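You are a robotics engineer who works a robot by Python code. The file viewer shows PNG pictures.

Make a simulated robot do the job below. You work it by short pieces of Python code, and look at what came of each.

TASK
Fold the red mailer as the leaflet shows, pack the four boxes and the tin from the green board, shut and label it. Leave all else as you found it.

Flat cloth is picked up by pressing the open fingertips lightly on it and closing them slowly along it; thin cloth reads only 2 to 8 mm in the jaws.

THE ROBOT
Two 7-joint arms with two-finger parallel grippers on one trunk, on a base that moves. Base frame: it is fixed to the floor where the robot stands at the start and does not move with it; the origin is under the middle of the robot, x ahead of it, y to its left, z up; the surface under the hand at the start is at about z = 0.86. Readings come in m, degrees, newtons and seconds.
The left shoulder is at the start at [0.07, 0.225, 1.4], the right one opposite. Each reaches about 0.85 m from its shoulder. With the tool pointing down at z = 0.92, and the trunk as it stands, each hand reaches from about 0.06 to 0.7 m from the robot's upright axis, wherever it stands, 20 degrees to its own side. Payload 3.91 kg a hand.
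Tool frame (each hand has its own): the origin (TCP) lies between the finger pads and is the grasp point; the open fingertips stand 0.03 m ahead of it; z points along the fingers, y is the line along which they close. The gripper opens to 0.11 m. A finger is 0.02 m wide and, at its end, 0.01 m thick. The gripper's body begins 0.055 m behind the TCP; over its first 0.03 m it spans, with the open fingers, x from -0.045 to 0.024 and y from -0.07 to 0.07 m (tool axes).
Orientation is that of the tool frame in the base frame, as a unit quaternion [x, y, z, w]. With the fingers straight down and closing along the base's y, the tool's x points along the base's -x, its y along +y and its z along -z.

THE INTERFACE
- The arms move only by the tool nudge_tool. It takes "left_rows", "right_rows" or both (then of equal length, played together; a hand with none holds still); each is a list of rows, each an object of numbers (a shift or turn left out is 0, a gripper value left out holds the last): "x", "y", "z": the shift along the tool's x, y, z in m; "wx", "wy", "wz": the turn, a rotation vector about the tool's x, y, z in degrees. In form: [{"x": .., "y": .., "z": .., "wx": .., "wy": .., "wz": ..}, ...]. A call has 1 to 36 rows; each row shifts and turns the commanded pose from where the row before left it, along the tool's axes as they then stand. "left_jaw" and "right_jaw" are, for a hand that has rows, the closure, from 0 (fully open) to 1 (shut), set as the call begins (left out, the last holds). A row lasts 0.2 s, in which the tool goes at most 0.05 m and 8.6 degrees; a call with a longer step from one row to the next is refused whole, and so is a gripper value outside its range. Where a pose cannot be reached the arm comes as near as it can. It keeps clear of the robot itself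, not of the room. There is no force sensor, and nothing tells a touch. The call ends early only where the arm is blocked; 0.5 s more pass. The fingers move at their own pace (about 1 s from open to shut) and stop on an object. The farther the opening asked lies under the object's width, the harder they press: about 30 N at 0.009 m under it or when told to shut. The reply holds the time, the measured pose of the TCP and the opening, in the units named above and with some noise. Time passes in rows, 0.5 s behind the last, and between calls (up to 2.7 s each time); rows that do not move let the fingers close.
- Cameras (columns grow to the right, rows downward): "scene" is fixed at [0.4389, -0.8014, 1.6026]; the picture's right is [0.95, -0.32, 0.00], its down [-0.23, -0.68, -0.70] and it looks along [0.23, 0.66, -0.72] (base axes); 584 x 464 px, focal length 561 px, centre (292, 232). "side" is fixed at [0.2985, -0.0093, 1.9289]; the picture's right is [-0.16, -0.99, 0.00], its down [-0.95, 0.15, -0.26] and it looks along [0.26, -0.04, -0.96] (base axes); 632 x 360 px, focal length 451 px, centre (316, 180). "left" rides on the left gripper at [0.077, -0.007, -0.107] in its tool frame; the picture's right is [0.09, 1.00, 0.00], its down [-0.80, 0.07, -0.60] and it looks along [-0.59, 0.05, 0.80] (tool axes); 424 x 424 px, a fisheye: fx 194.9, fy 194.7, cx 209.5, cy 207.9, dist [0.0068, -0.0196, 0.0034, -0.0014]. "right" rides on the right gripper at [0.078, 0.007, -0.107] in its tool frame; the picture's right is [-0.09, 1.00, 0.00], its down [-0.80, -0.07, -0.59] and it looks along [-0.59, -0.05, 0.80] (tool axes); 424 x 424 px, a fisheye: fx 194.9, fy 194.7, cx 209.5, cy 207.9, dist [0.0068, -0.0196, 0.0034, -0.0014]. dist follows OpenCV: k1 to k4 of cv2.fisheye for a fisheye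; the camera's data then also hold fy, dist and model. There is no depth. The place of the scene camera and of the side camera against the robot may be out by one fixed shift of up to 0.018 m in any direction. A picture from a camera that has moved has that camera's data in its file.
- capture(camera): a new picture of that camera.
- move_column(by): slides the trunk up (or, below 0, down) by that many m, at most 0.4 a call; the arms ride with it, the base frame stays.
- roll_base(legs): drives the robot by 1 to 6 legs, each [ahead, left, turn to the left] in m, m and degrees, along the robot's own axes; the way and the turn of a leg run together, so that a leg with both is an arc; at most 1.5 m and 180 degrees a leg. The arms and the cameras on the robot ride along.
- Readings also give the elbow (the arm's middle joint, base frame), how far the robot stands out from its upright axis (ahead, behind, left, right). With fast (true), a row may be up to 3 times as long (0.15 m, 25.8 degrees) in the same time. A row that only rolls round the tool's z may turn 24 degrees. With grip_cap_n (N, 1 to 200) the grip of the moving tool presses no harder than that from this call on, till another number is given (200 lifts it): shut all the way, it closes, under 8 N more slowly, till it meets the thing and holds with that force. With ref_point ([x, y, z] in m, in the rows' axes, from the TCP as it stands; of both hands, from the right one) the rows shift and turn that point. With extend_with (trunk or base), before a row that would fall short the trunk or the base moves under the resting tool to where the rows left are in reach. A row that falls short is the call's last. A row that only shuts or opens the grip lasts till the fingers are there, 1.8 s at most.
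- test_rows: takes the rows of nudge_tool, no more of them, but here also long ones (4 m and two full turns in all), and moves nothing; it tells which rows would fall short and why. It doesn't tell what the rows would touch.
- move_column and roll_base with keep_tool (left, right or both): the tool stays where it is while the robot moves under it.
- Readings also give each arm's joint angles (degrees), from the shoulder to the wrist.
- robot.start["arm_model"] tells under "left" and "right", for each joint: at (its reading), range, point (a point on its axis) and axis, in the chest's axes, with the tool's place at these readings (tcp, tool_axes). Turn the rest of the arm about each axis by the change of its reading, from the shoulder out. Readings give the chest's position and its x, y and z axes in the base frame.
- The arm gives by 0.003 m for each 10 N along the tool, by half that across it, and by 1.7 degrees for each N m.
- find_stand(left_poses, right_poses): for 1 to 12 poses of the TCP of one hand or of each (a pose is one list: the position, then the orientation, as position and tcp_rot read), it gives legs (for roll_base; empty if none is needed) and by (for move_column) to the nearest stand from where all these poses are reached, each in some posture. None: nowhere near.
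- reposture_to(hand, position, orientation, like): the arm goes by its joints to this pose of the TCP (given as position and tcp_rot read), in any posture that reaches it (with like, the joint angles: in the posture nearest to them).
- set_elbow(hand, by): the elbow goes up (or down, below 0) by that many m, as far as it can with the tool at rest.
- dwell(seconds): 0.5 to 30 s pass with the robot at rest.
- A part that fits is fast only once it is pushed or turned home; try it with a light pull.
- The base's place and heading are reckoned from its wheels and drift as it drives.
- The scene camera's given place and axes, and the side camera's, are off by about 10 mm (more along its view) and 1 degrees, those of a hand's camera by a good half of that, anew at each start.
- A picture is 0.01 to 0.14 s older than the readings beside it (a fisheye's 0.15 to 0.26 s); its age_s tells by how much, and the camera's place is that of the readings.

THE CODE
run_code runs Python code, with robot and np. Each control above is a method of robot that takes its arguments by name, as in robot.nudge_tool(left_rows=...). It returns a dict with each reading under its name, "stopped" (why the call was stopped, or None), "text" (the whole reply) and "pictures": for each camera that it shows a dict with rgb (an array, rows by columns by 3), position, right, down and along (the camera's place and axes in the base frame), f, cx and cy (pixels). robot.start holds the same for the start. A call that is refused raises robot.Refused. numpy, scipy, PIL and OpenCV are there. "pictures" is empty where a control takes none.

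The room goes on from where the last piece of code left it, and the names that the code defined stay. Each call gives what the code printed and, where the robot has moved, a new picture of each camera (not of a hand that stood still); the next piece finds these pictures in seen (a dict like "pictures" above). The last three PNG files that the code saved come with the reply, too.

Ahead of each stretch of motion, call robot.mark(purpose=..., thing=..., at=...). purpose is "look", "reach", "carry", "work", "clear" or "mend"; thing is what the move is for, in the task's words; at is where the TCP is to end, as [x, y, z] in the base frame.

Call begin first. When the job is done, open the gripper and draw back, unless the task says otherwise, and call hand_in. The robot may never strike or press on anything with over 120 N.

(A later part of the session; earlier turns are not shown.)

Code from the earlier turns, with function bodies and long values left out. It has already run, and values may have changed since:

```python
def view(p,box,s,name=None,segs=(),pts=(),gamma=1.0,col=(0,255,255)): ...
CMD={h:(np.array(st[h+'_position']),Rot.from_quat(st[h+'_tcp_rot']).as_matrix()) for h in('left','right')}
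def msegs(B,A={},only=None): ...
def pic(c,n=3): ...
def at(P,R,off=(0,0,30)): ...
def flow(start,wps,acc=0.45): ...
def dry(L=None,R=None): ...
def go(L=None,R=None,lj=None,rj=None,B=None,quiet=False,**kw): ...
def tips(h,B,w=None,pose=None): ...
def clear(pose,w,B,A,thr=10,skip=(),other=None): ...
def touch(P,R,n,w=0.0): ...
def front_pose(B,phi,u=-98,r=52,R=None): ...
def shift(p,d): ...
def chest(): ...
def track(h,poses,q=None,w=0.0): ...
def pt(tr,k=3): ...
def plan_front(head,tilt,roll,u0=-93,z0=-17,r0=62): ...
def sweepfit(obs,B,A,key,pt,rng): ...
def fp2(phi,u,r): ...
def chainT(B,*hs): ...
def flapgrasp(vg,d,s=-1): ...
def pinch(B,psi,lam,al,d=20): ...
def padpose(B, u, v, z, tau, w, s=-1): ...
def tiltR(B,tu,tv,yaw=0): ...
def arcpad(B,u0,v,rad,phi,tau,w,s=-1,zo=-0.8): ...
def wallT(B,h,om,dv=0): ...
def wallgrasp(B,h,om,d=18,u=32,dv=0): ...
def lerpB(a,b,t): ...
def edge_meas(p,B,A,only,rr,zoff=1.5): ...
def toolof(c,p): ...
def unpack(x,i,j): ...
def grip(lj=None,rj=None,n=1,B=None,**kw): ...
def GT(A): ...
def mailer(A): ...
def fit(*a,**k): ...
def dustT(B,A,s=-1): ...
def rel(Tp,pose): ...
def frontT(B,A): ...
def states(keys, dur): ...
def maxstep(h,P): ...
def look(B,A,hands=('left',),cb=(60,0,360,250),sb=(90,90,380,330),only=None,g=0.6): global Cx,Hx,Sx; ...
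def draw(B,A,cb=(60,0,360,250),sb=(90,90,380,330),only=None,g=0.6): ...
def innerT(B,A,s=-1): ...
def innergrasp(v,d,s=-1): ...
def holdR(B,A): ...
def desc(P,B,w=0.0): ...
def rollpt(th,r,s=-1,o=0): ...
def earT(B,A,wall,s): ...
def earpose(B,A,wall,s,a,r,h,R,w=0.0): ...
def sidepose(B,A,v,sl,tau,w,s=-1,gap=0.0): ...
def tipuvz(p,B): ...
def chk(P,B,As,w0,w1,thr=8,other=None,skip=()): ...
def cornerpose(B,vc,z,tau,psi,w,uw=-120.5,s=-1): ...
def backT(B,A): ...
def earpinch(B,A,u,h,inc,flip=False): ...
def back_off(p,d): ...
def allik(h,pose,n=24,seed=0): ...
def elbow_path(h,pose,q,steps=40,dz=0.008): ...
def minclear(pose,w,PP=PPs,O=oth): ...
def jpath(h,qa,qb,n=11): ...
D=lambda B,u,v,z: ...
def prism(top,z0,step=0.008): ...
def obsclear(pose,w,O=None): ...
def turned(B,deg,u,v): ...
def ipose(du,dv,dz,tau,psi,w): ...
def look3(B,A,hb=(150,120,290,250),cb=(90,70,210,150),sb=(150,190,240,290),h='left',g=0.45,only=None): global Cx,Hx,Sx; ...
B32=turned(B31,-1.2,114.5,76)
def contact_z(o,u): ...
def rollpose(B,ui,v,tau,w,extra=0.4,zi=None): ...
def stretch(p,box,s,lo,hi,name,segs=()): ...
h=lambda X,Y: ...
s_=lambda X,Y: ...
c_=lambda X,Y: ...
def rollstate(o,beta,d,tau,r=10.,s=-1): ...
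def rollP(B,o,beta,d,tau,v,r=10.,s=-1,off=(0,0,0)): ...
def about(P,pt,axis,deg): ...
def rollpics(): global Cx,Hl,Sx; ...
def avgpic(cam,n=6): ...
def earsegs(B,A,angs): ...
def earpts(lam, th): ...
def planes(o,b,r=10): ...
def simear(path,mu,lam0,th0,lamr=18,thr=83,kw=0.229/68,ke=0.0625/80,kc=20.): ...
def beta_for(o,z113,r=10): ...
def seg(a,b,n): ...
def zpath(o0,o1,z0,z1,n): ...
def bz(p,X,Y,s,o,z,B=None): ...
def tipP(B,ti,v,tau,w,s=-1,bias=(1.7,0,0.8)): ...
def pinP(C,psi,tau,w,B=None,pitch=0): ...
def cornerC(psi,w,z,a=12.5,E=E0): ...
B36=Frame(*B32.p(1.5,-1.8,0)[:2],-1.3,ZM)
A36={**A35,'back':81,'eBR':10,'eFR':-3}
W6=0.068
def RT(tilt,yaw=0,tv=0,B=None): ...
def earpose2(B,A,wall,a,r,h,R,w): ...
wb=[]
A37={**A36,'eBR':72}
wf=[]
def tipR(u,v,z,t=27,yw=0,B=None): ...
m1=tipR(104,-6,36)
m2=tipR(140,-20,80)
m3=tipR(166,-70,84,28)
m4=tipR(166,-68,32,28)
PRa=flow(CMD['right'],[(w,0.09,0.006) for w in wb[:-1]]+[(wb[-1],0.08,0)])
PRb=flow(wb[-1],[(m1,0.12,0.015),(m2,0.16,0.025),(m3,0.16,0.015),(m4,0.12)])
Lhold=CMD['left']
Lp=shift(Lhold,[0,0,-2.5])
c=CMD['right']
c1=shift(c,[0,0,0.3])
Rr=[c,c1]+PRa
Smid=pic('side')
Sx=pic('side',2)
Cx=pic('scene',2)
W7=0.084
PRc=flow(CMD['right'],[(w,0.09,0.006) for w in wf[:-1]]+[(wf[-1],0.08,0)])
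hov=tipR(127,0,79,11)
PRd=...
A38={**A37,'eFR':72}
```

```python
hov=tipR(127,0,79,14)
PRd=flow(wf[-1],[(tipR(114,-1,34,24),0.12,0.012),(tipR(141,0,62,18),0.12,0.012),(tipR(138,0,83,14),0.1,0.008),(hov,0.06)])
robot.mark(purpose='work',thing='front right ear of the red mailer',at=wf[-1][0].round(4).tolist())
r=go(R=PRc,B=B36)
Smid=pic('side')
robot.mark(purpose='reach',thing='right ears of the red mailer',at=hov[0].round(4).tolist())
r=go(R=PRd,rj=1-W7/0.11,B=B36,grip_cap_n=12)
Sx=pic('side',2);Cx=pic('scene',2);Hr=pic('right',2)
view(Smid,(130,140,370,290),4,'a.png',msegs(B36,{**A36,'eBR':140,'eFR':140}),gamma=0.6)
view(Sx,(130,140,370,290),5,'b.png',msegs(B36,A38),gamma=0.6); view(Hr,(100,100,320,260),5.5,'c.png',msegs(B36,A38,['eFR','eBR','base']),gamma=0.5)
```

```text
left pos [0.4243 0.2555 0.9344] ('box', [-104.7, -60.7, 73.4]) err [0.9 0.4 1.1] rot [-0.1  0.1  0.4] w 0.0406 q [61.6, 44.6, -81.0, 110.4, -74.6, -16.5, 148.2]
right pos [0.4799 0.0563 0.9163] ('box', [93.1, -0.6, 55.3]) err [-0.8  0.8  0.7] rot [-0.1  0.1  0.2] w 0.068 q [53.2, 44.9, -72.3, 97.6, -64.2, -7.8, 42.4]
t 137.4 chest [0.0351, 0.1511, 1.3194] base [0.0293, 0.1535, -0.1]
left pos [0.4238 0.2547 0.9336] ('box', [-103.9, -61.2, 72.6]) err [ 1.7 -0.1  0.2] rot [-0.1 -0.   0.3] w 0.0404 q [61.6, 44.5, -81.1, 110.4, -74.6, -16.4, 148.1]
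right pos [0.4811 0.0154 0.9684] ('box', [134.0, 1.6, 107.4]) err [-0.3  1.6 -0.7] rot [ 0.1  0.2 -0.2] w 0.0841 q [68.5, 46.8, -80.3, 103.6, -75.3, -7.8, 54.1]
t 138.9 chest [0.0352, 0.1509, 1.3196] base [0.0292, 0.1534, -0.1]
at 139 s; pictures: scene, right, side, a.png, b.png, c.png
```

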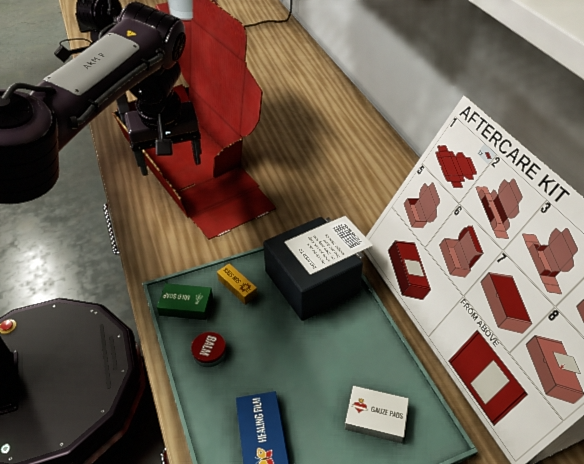

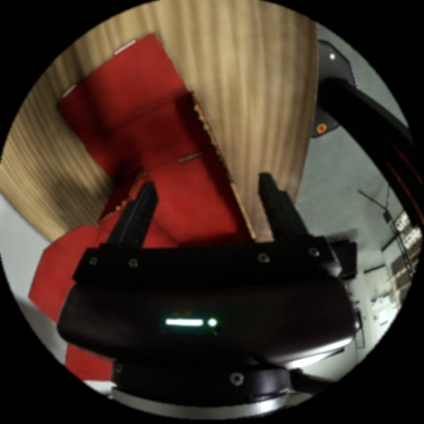

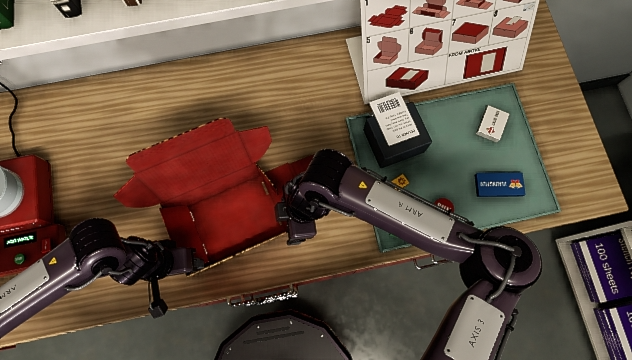

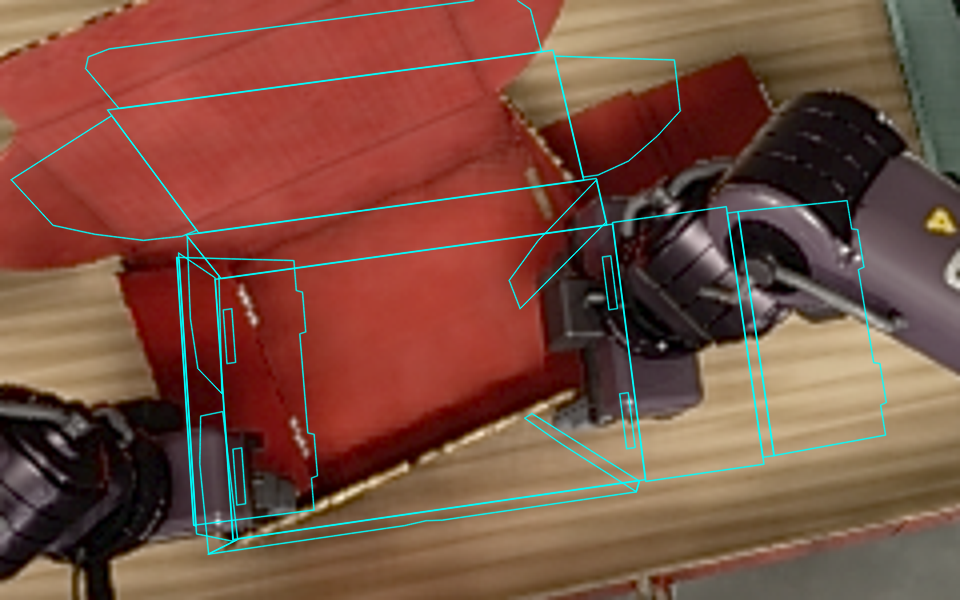

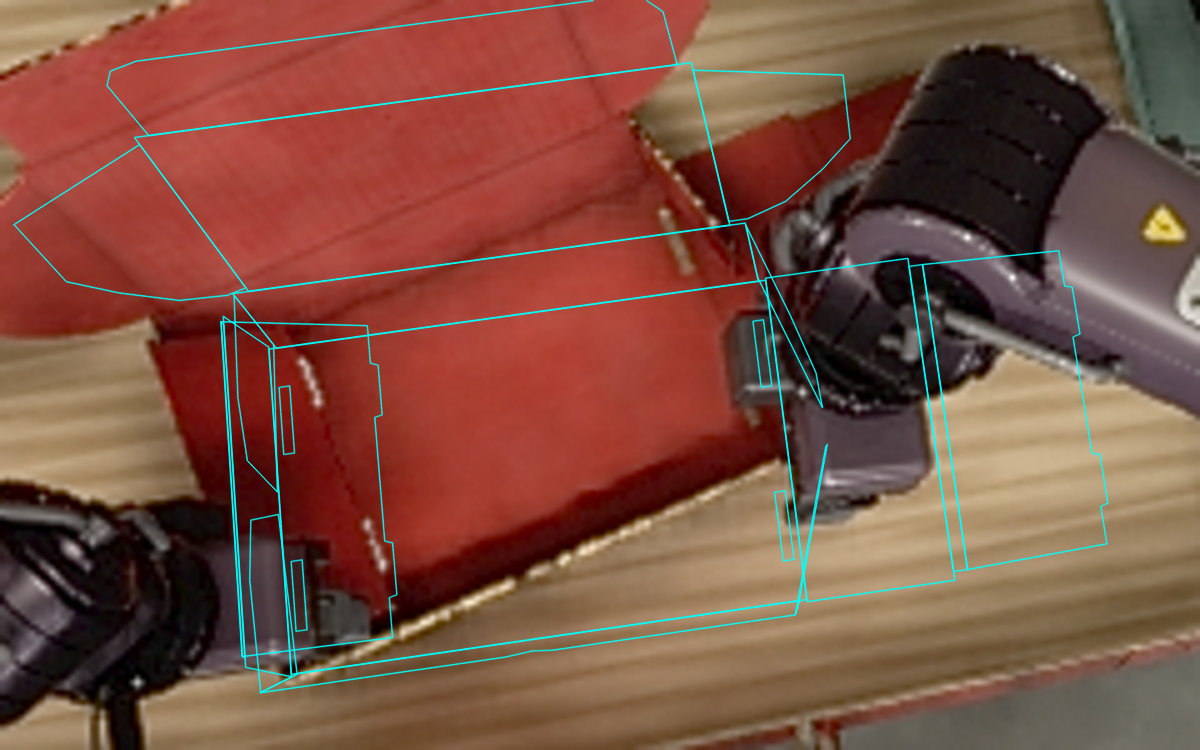

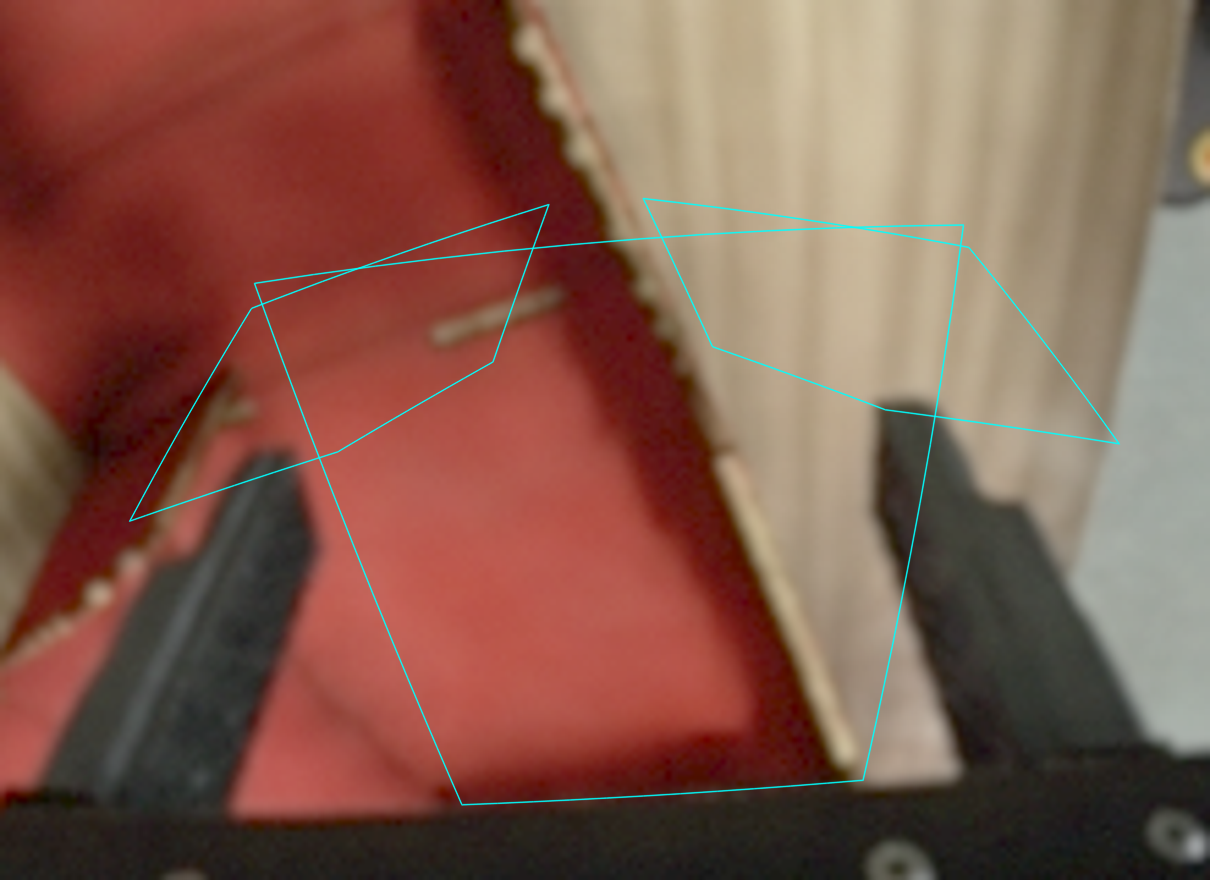

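```python
Hl=pic('left',4)
Bg=turned(B36,17,-100,-65)
B39,A39=fit([Sx,Cx],Bg,{**A37,'eFR':0},free=('back','lid','eFR','eBR','dR','dL'))[:2]
view(Hl,(140,120,280,240),8.5,'a.png',[],gamma=0.5)
view(Sx,(100,100,340,290),5,'b.png',msegs(B39,A39),gamma=0.6); view(Cx,(90,0,290,270),4.2,'c.png',msegs(B39,A39),gamma=0.6)
print(tips('left',B39).round(1)); print(tips('right',B39).round(1))
```

```text
fit [513.42 165.77  14.95] {'back': np.float64(82.3), 'lid': np.float64(-2.8), 'eFR': np.float64(-1.6), 'eBR': np.float64(74.3), 'dR': np.float64(-0.3), 'dL': np.float64(733.9)} n [259, 253] med 0.63
[[ -72.6  -64.1   49.6]
 [ -78.3  -83.2   49.6]
 [ -81.   -61.6   47.6]
 [ -86.7  -80.7   47.7]
 [-118.9  -50.4   38.9]
 [-124.5  -69.6   38.9]
 [-127.3  -47.9   36.9]
 [-133.   -67.1   37. ]]
[[ 135.   -16.2   80.8]
 [ 153.6  -21.6   75.9]
 [ 132.5  -24.8   80.8]
 [ 151.1  -30.3   75.9]
 [ 108.7 -105.5   80.7]
 [ 127.3 -110.9   75.8]
 [ 106.1 -114.1   80.6]
 [ 124.7 -119.6   75.7]]
at 139 s; pictures: a.png, b.png, c.png
```

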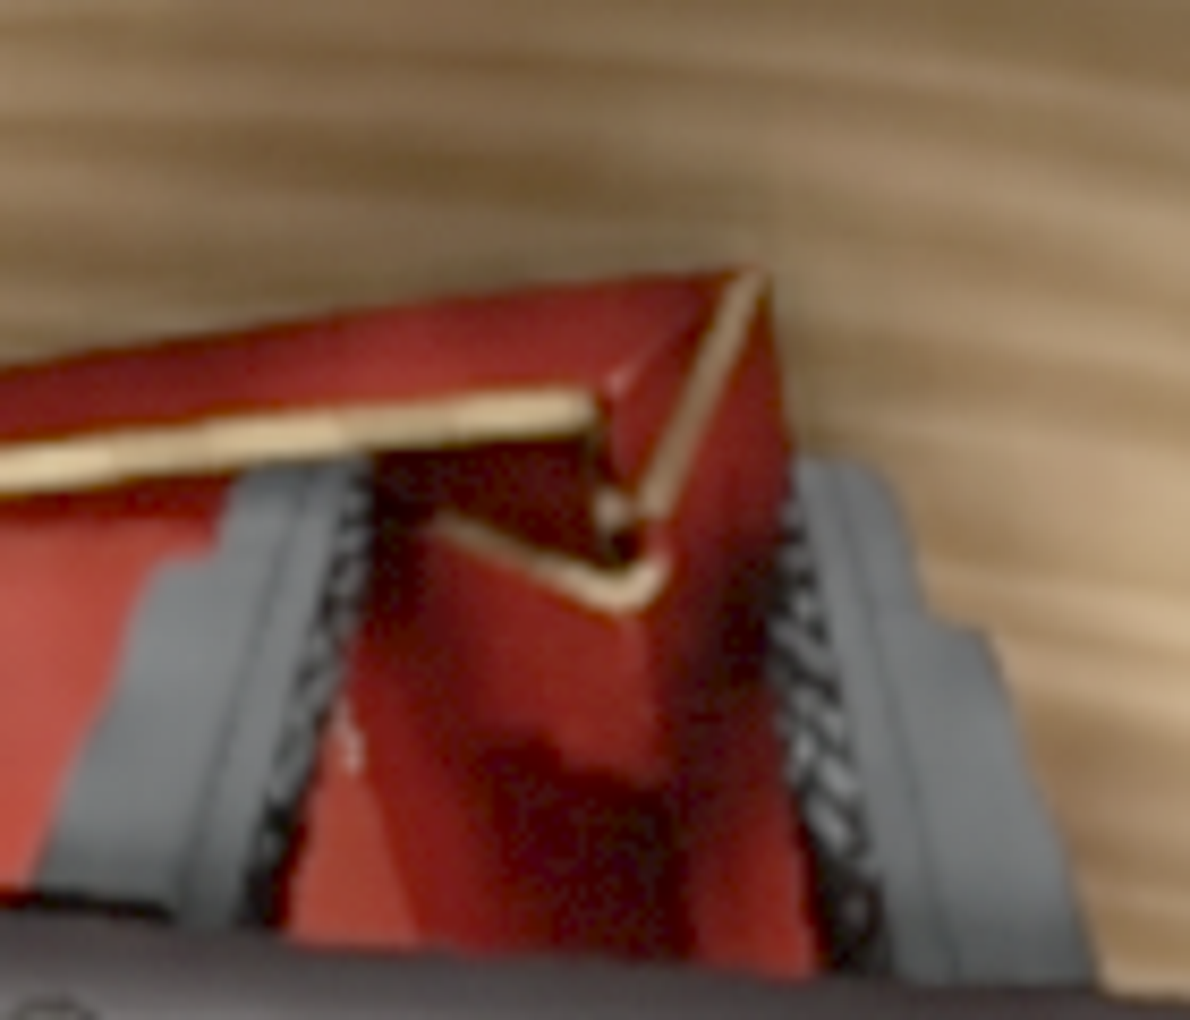

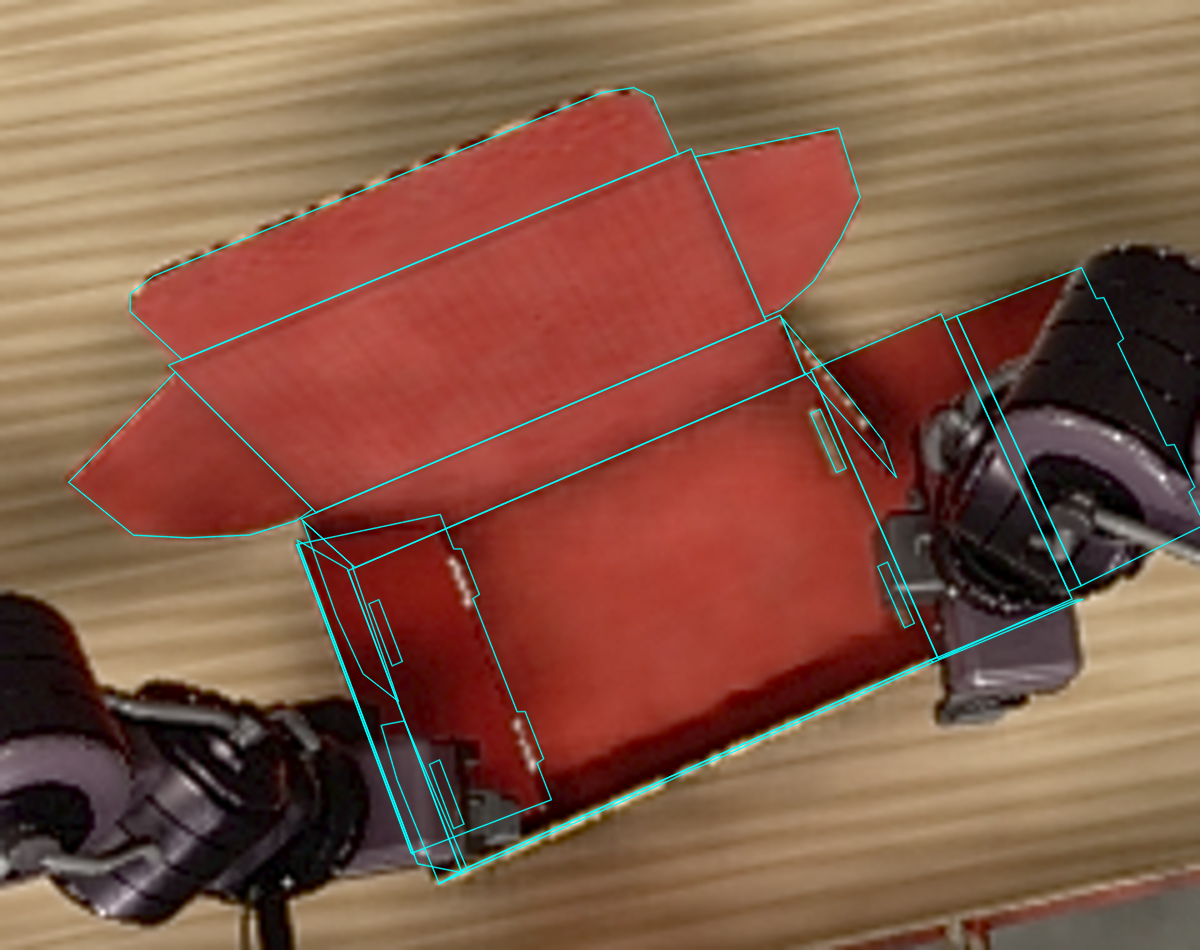

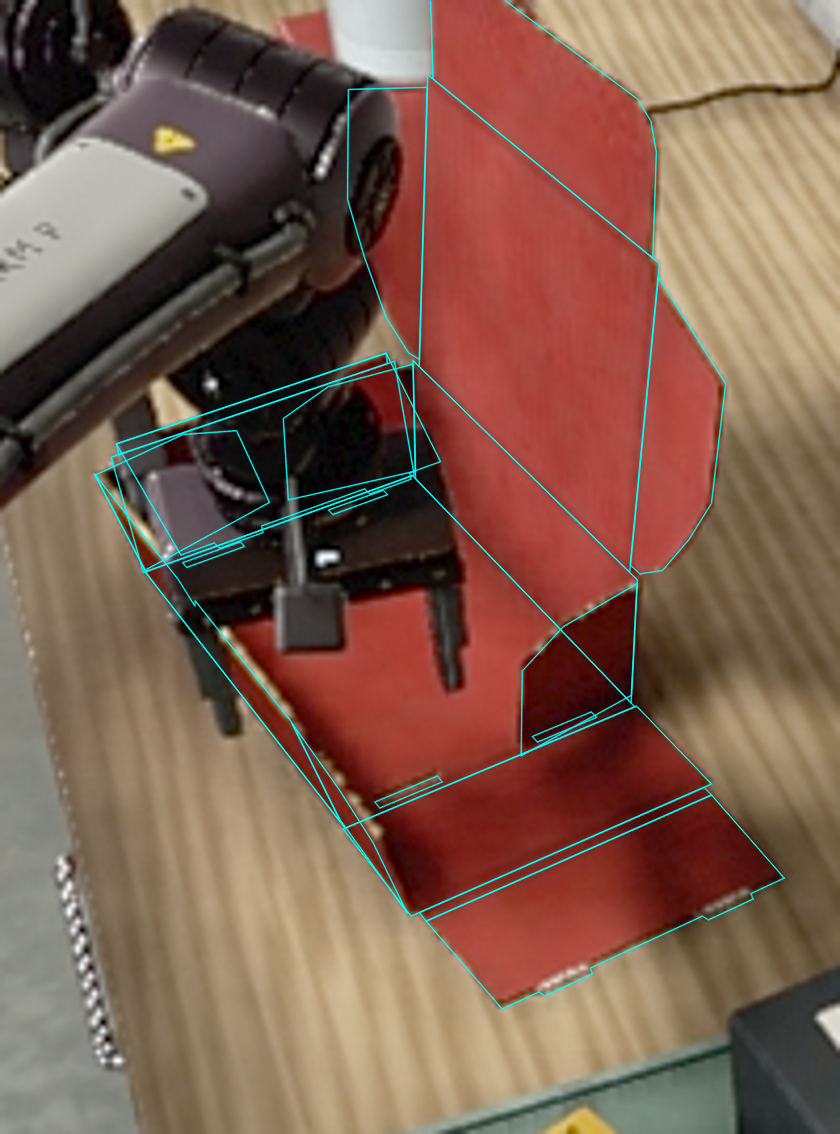

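```python
A39['dL']=14; A39['iL']=119
B40a=turned(B39,-16.2,-118.9,-50.4); B40=turned(B40a,-6,-119,-71); print(B40.o,B40.ang)
print(tips('left',B40).round(1)[[2,3,4,5]])
W8=0.050
def pushP(B,z=38,t=24,gap=0,u=130,yw=0):
    # rear finger's pad against the inside of the front wall/ear
    v=-74.5-(z+12)*np.tan(np.radians(10.6))+gap
    return at(B.p(u,v,z),RT(t,yw,B=B),(0,-W8*500,30))
wp=[(pushP(B39,62,18,22,yw=-12),0.1,0.012),(pushP(B39,38,22,6,yw=-10),0.1,0.008),(pushP(turned(B39,-8,-118.9,-50.4),yw=-5),0.09,0.01),(pushP(B40a),0.09,0.006),(pushP(B40),0.07)]
PRe=flow(CMD['right'],wp)
for p in PRe[:5]: print(tips('right',B39,W8,p)[[2,3,4,5]].round(0).tolist(),clear(p,W8,B39,A39,8),clear(p,W7,B39,A39,8))
pt(track('right',PRe),2); print(dry(R=PRe))
```

```text
[0.4688757  0.14118469 0.861     ] -7.252608035585821
[[ -81.8  -46.5   47.6]
 [ -79.8  -66.4   47.7]
 [-121.   -50.5   38.9]
 [-119.   -70.4   38.9]]
[[125.0, -51.0, 75.0], [144.0, -56.0, 70.0], [112.0, -99.0, 76.0], [131.0, -104.0, 71.0]] {} {}
[[122.0, -61.0, 67.0], [140.0, -65.0, 61.0], [111.0, -110.0, 70.0], [130.0, -114.0, 64.0]] {} {}
[[121.0, -71.0, 53.0], [139.0, -74.0, 46.0], [112.0, -120.0, 56.0], [130.0, -123.0, 49.0]] {} {}
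[[120.0, -82.0, 42.0], [138.0, -86.0, 34.0], [111.0, -132.0, 45.0], [129.0, -135.0, 37.0]] {'tip/front': 5.5, 'tip/eFR': -0.9, 'fing/eFR': 1.8} {}
[[117.0, -98.0, 42.0], [135.0, -102.0, 34.0], [107.0, -147.0, 44.0], [125.0, -151.0, 37.0]] {'tip/front': 7.4, 'tip/eFR': 3.8, 'fing/eFR': -1.7} {'tip/front': 6.1, 'tip/eFR': -1.3, 'fing/eFR': 1.4}
   [68, 47, -81, 102, -75, -6, 51] 0.0 0.0
   [64, 49, -81, 102, -71, -2, 44] 0.0 0.0
   [60, 55, -81, 108, -65, -3, 43] 0.0 0.0
   [56, 61, -82, 116, -60, -7, 46] 0.0 0.0
   [53, 65, -82, 124, -55, -13, 50] 0.0 0.0
   [51, 67, -83, 128, -52, -17, 54] 0.0 0.0
   [51, 67, -83, 128, -52, -17, 54] 0.0 0.0
every row is in reach
at 139 s; pictures: scene, side
```

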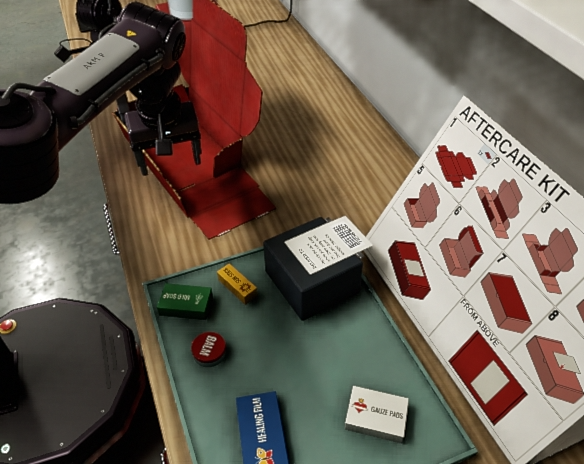

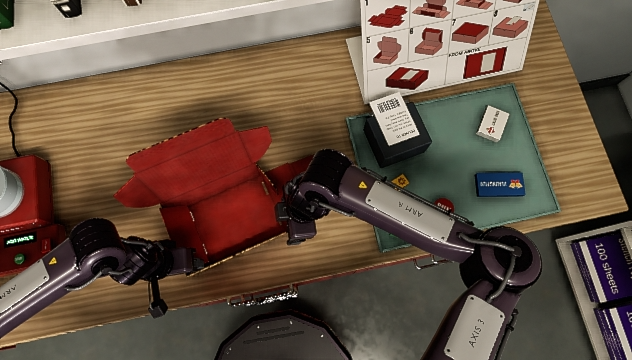

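```python
robot.mark(purpose='mend',thing='red mailer',at=PRe[-1][0].round(4).tolist())
r=go(R=PRe,rj=1-W8/0.11,B=B40)
Sx=pic('side',2);Cx=pic('scene',2);Hl=pic('left',4)
B41,A41=fit([Sx,Cx],B40,A39,free=('back','eBR'))[:2]
view(Hl,(140,120,280,240),8.5,'a.png',[],gamma=0.5)
view(Sx,(120,120,370,300),5,'b.png',msegs(B41,A41),gamma=0.6); view(Cx,(70,0,270,280),4.2,'c.png',msegs(B41,A41),gamma=0.6)
print(tips('left',B41).round(1)[[2,3,4,5]]); print(tips('right',B41).round(1)[[2,3,4,5]])
```

```text
left pos [0.4233 0.2538 0.934 ] ('box', [-106.0, -59.5, 73.0]) err [ 2.7 -0.3  0.7] rot [-0.2 -0.  -0. ] w 0.04 q [61.5, 44.5, -81.1, 110.2, -74.4, -16.4, 147.6]
right pos [0.343  0.0139 0.9275] ('box', [142.1, -108.8, 66.5]) err [-0.1  0.   1.1] rot [0.2 0.  0. ] w 0.0502 q [50.6, 67.5, -83.2, 128.4, -52.0, -17.2, 53.8]
t 141.5 chest [0.0349, 0.1511, 1.3207] base [0.0292, 0.1535, -0.1]
fit [470.7  138.65  -8.6 ] {'back': np.float64(81.6), 'eBR': np.float64(76.2)} n [265, 251] med 0.68
[[ -82.1  -51.2   48. ]
 [ -79.7  -71.1   48.1]
 [-120.9  -55.8   39.4]
 [-118.5  -75.7   39.4]]
[[ 120.5  -83.    43.3]
 [ 138.7  -82.5   35.1]
 [ 121.7 -133.2   43.1]
 [ 139.9 -132.7   35. ]]
at 142 s; pictures: scene, right, side, a.png, b.png, c.png
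```

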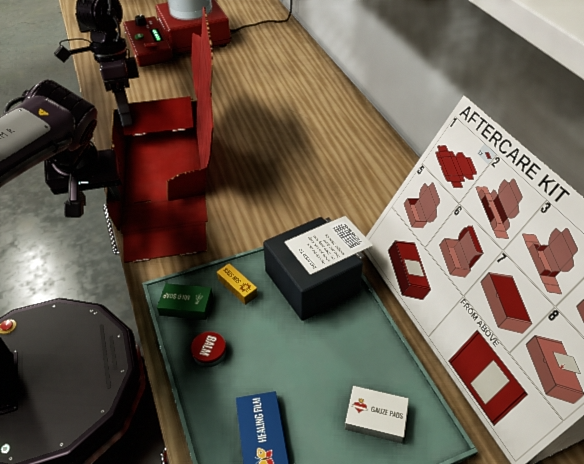

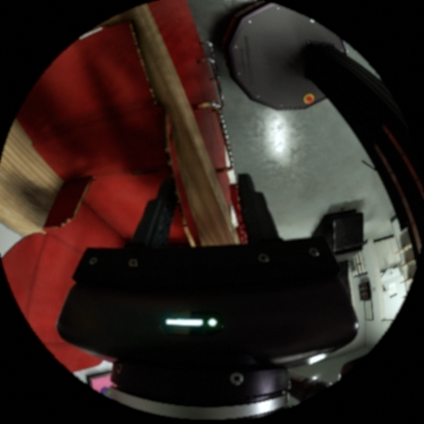

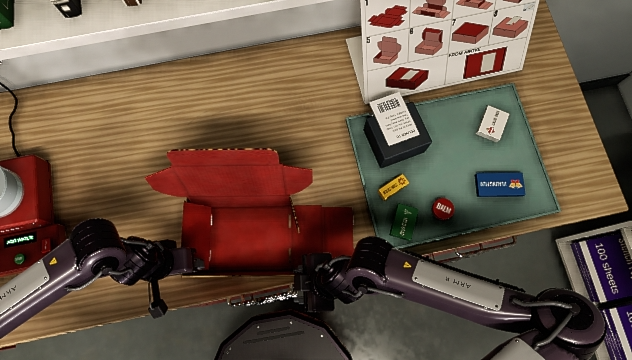

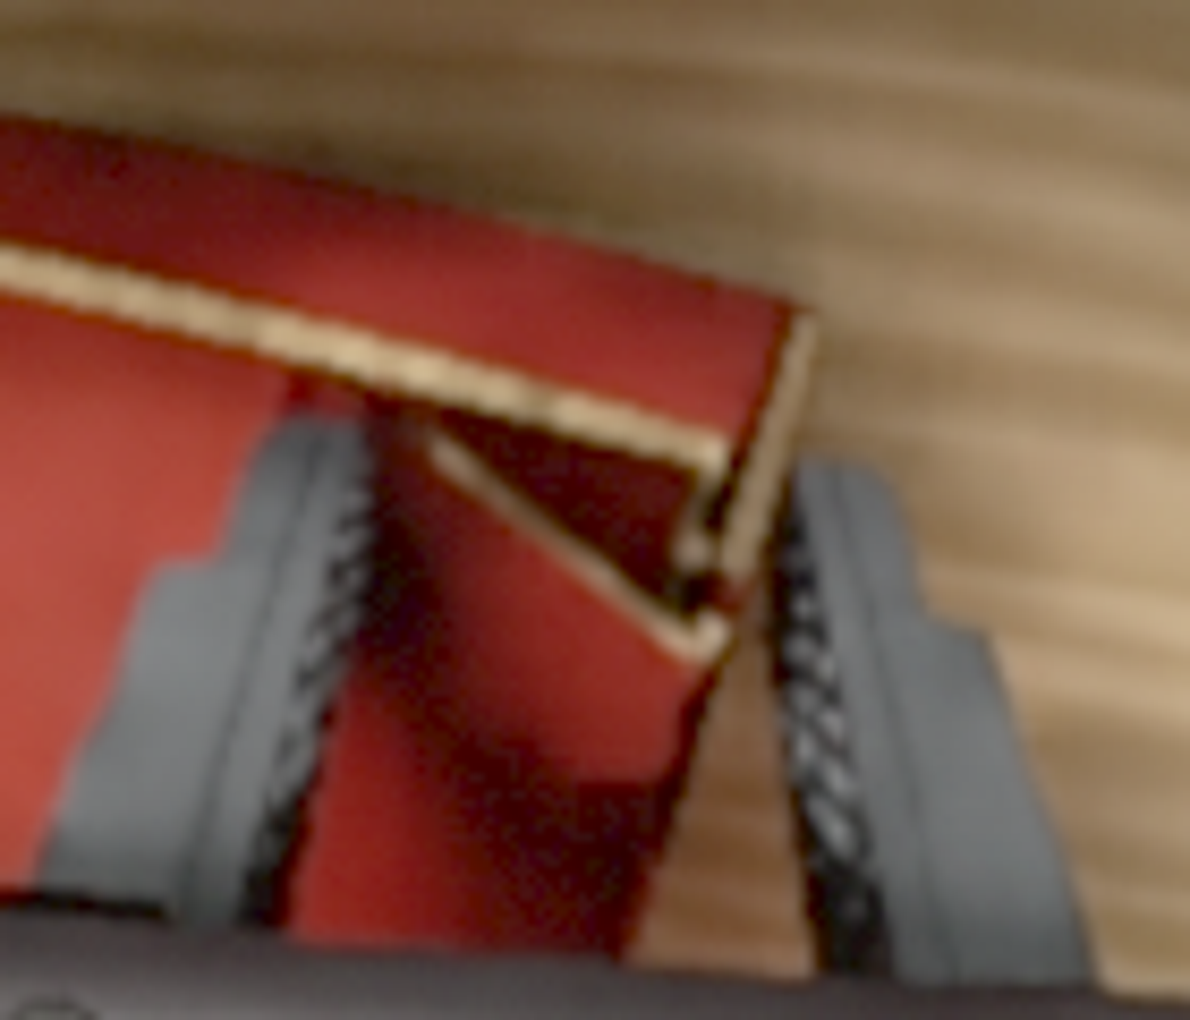

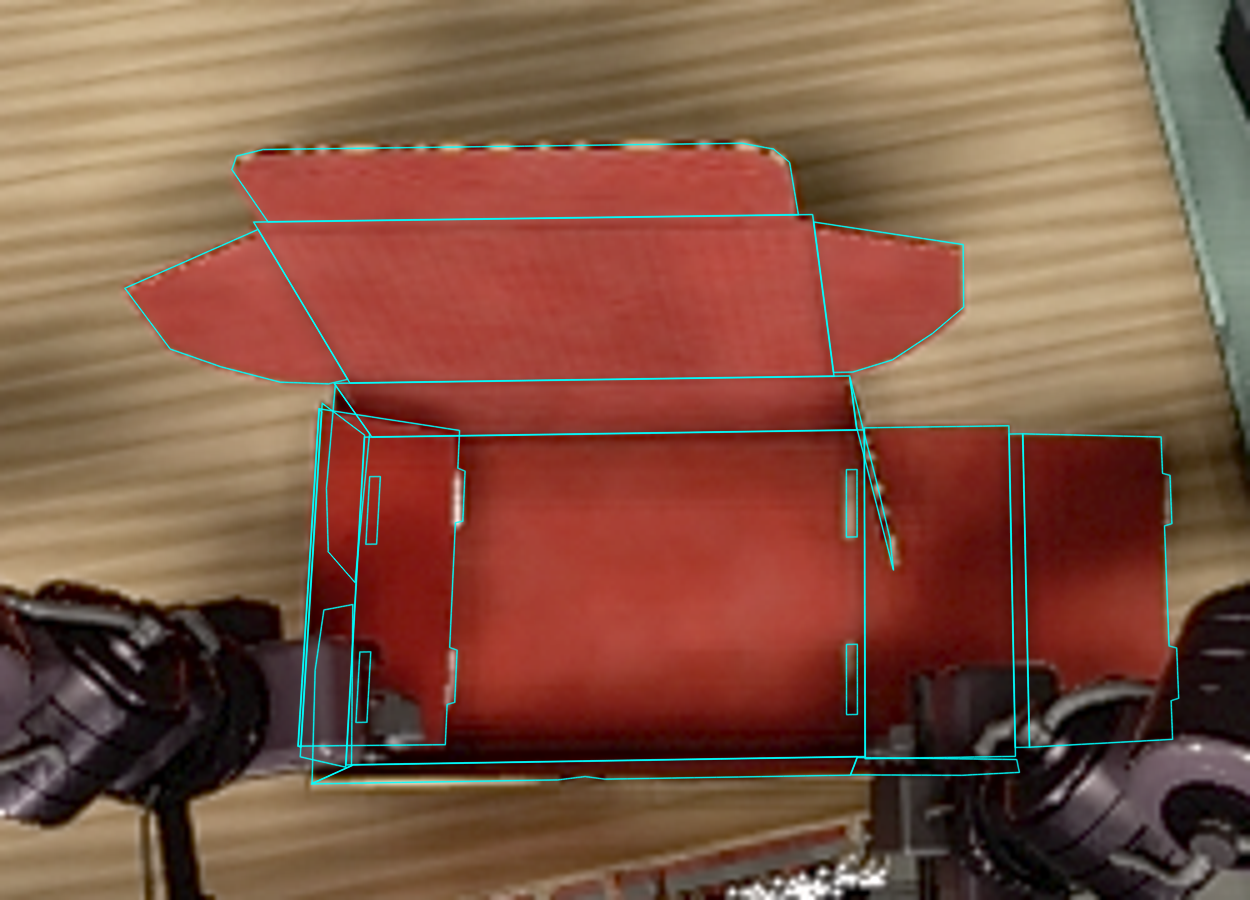

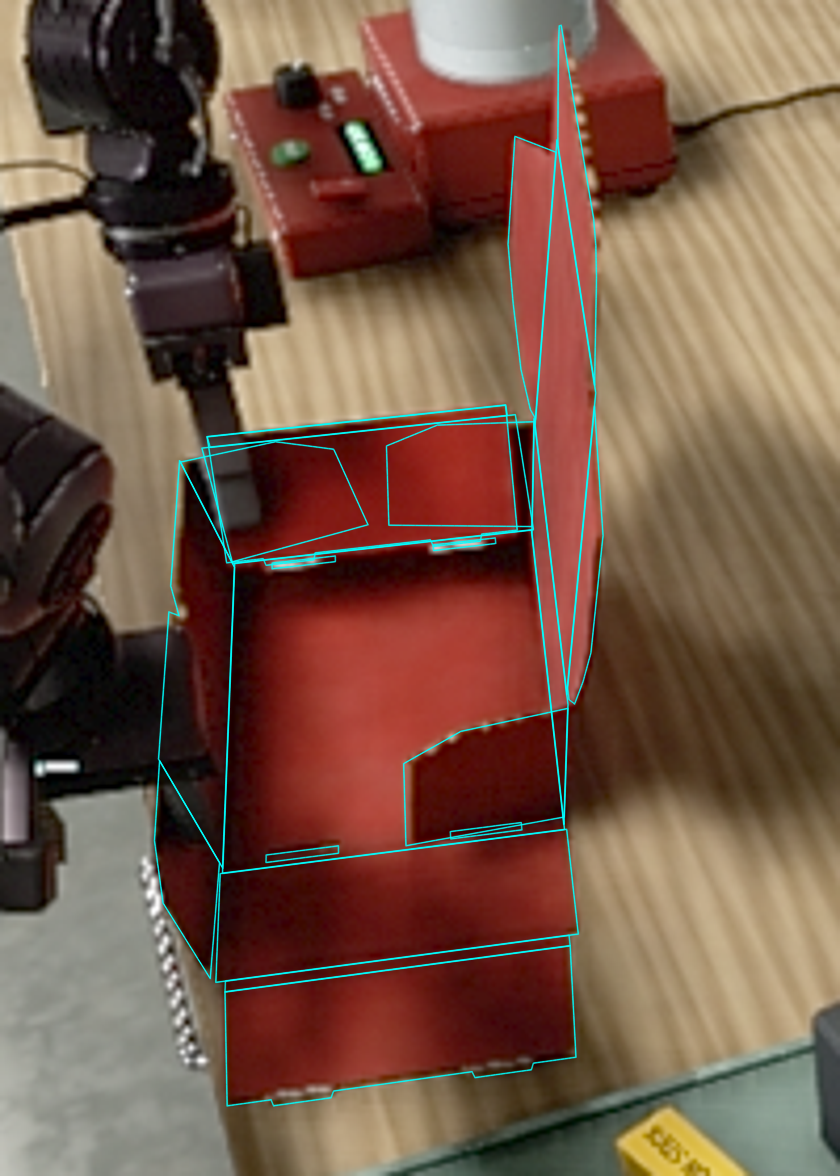

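```python
A41.update(front=80,eFR=-2)
def frontstroke(B,A):
    wf=[]
    for a,r_,h_,t in [(0,55,27,28),(25,53,26,28),(48,50,25,28),(70,48,24,27),(95,49,22,26),(118,51,22,26),(140,52,22,26)]:
        P_,Ax=earpose2(B,A,'F',a,r_,h_,RT(t,0,B=B),W6); wf.append(P_)
    return wf
wf=frontstroke(B41,A41)
pre=shift(wf[0],B41.M@np.array([0,-7,0]))
PRf=flow(CMD['right'],[(pre,0.1)])
Lq=[shift(CMD['left'],[0,0,-5*min(1,(i+1)/3)]) for i in range(len(PRf))]
print(len(PRf),dry(L=Lq+[Lq[-1]]*7,R=PRf+wf))
robot.mark(purpose='reach',thing='front right ear of the red mailer',at=pre[0].round(4).tolist())
r=go(L=Lq,R=PRf,rj=1-W6/0.11,B=B41)
Hl=pic('left',3);Sx=pic('side',2)
view(Hl,(140,120,280,240),8.5,'a.png',[],gamma=0.5); view(Sx,(120,120,370,300),5,'b.png',msegs(B41,A41),gamma=0.6)
```

```text
4 every row is in reach
left pos [0.4234 0.255  0.9319] ('box', [-108.0, -64.1, 70.9]) err [ 1.5 -0.3  3.6] rot [-0.1 -0.2 -0. ] w 0.0397 q [61.2, 44.5, -81.2, 109.8, -73.9, -16.5, 147.1]
right pos [ 0.3844 -0.0352  0.9146] ('box', [184.7, -59.3, 53.6]) err [1.2 0.9 0.5] rot [ 0.1 -0.   0. ] w 0.0677 q [49.5, 72.7, -81.6, 119.4, -46.9, -5.2, 43.9]
t 142.9 chest [0.0345, 0.151, 1.3207] base [0.0292, 0.1535, -0.1]
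at 143 s; pictures: scene, right, side, a.png, b.png
```

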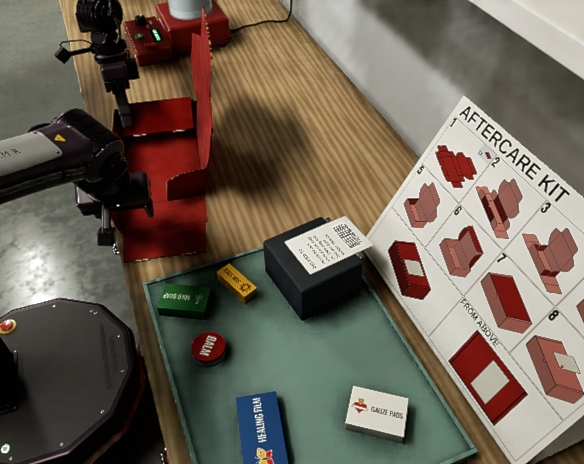

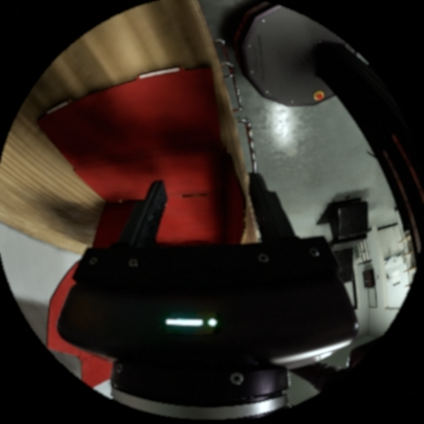

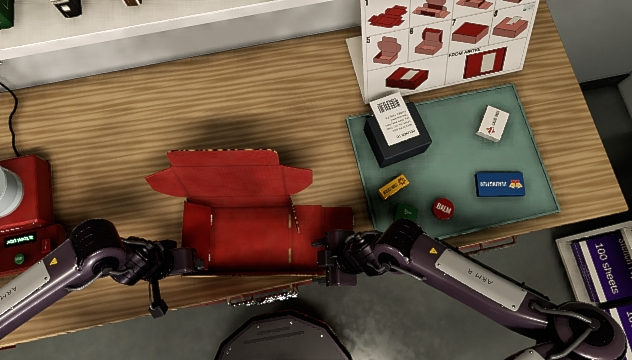

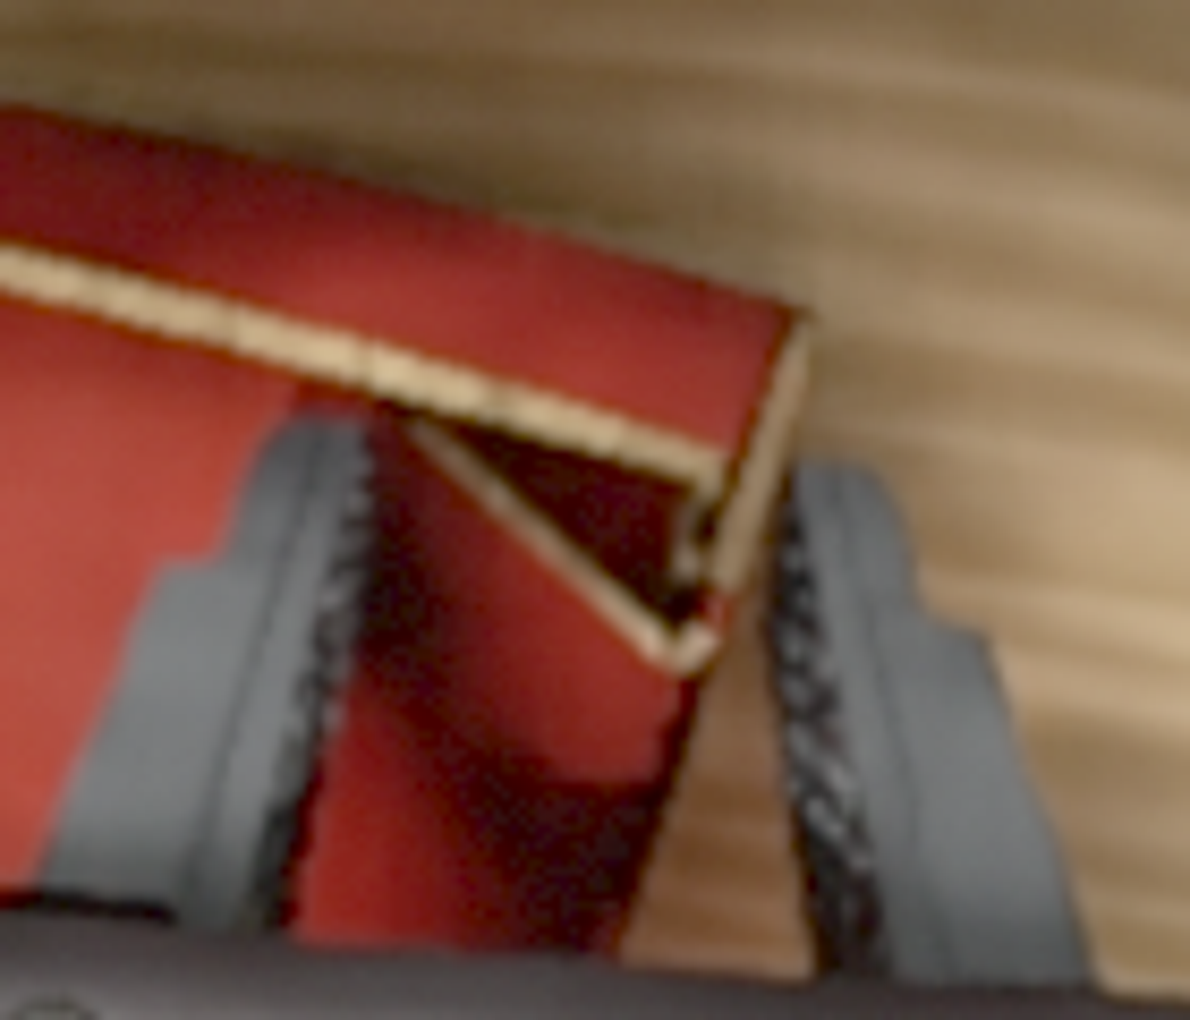

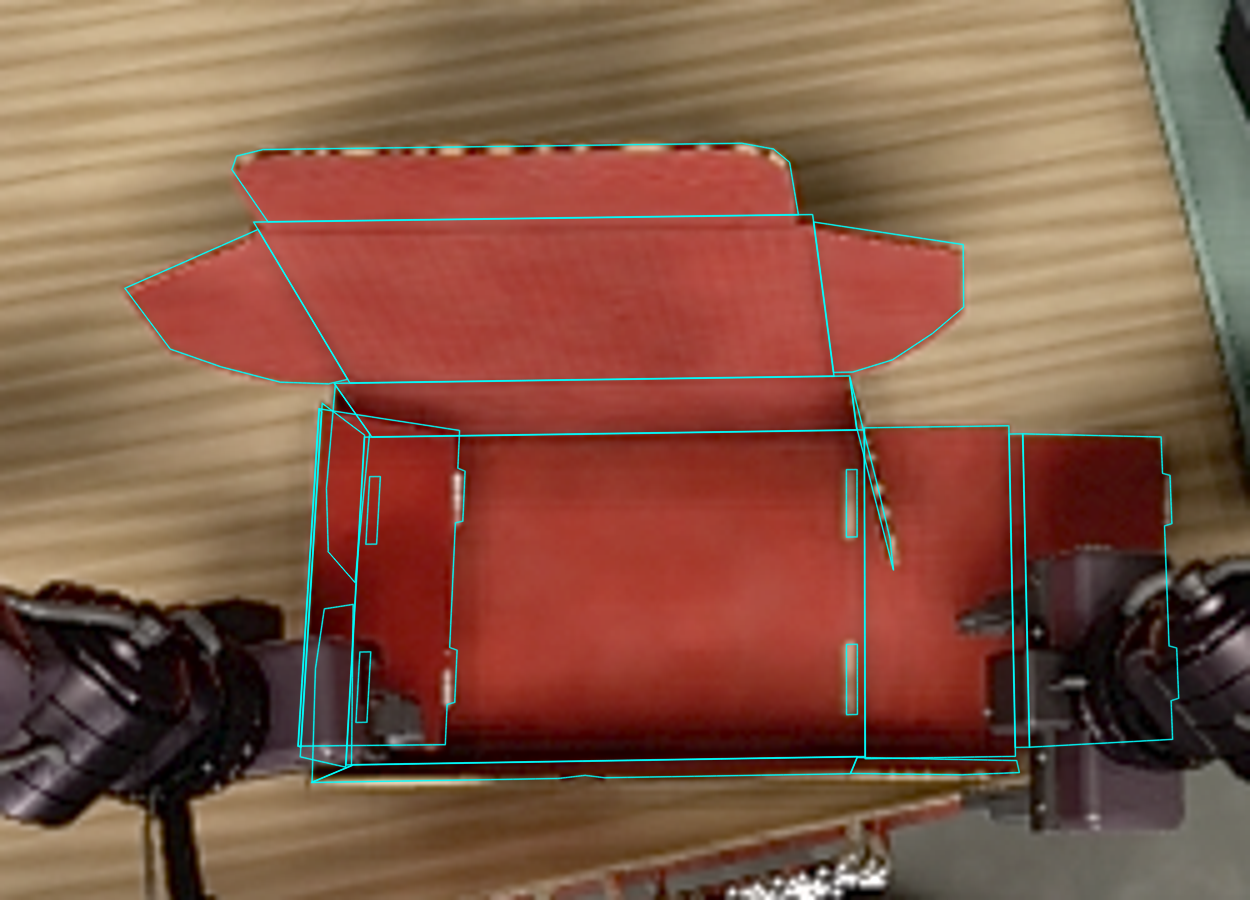

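```python
PRc=flow(CMD['right'],[(w,0.08,0.006) for w in wf[:-1]]+[(wf[-1],0.08,0)])
Lq=[shift(CMD['left'],[0,0,-4])]*(len(PRc)+1)
robot.mark(purpose='work',thing='front right ear of the red mailer',at=wf[-1][0].round(4).tolist())
r=go(L=Lq,R=[shift(CMD['right'],B41.M@np.array([0,1.5,0]))]+PRc,B=B41)
Hl=pic('left',3);Sx=pic('side',2);Cx=pic('scene',2)
A42={**A41,'eFR':140,'eBR':138}
view(Hl,(140,120,280,240),8.5,'a.png',[],gamma=0.5); view(Sx,(120,120,370,300),5,'b.png',msegs(B41,A42),gamma=0.6); view(Cx,(70,0,270,280),4.2,'c.png',msegs(B41,A42),gamma=0.6)
```

```text
left pos [0.4234 0.2546 0.9254] ('box', [-107.5, -64.1, 64.4]) err [ 1.9 -0.3  1.1] rot [-0.2  0.1  0.2] w 0.0407 q [60.8, 44.3, -81.5, 109.4, -73.7, -17.1, 147.2]
right pos [0.4573 0.0462 0.9157] ('box', [93.4, 0.6, 54.7]) err [-0.6  1.7  0.2] rot [ 0.   0.2 -0.2] w 0.0677 q [57.0, 51.6, -81.3, 106.6, -55.3, -9.5, 52.8]
t 145.2 chest [0.0354, 0.1516, 1.3194] base [0.0292, 0.1535, -0.1]
at 145 s; pictures: scene, right, left, side, a.png, b.png, c.png
```

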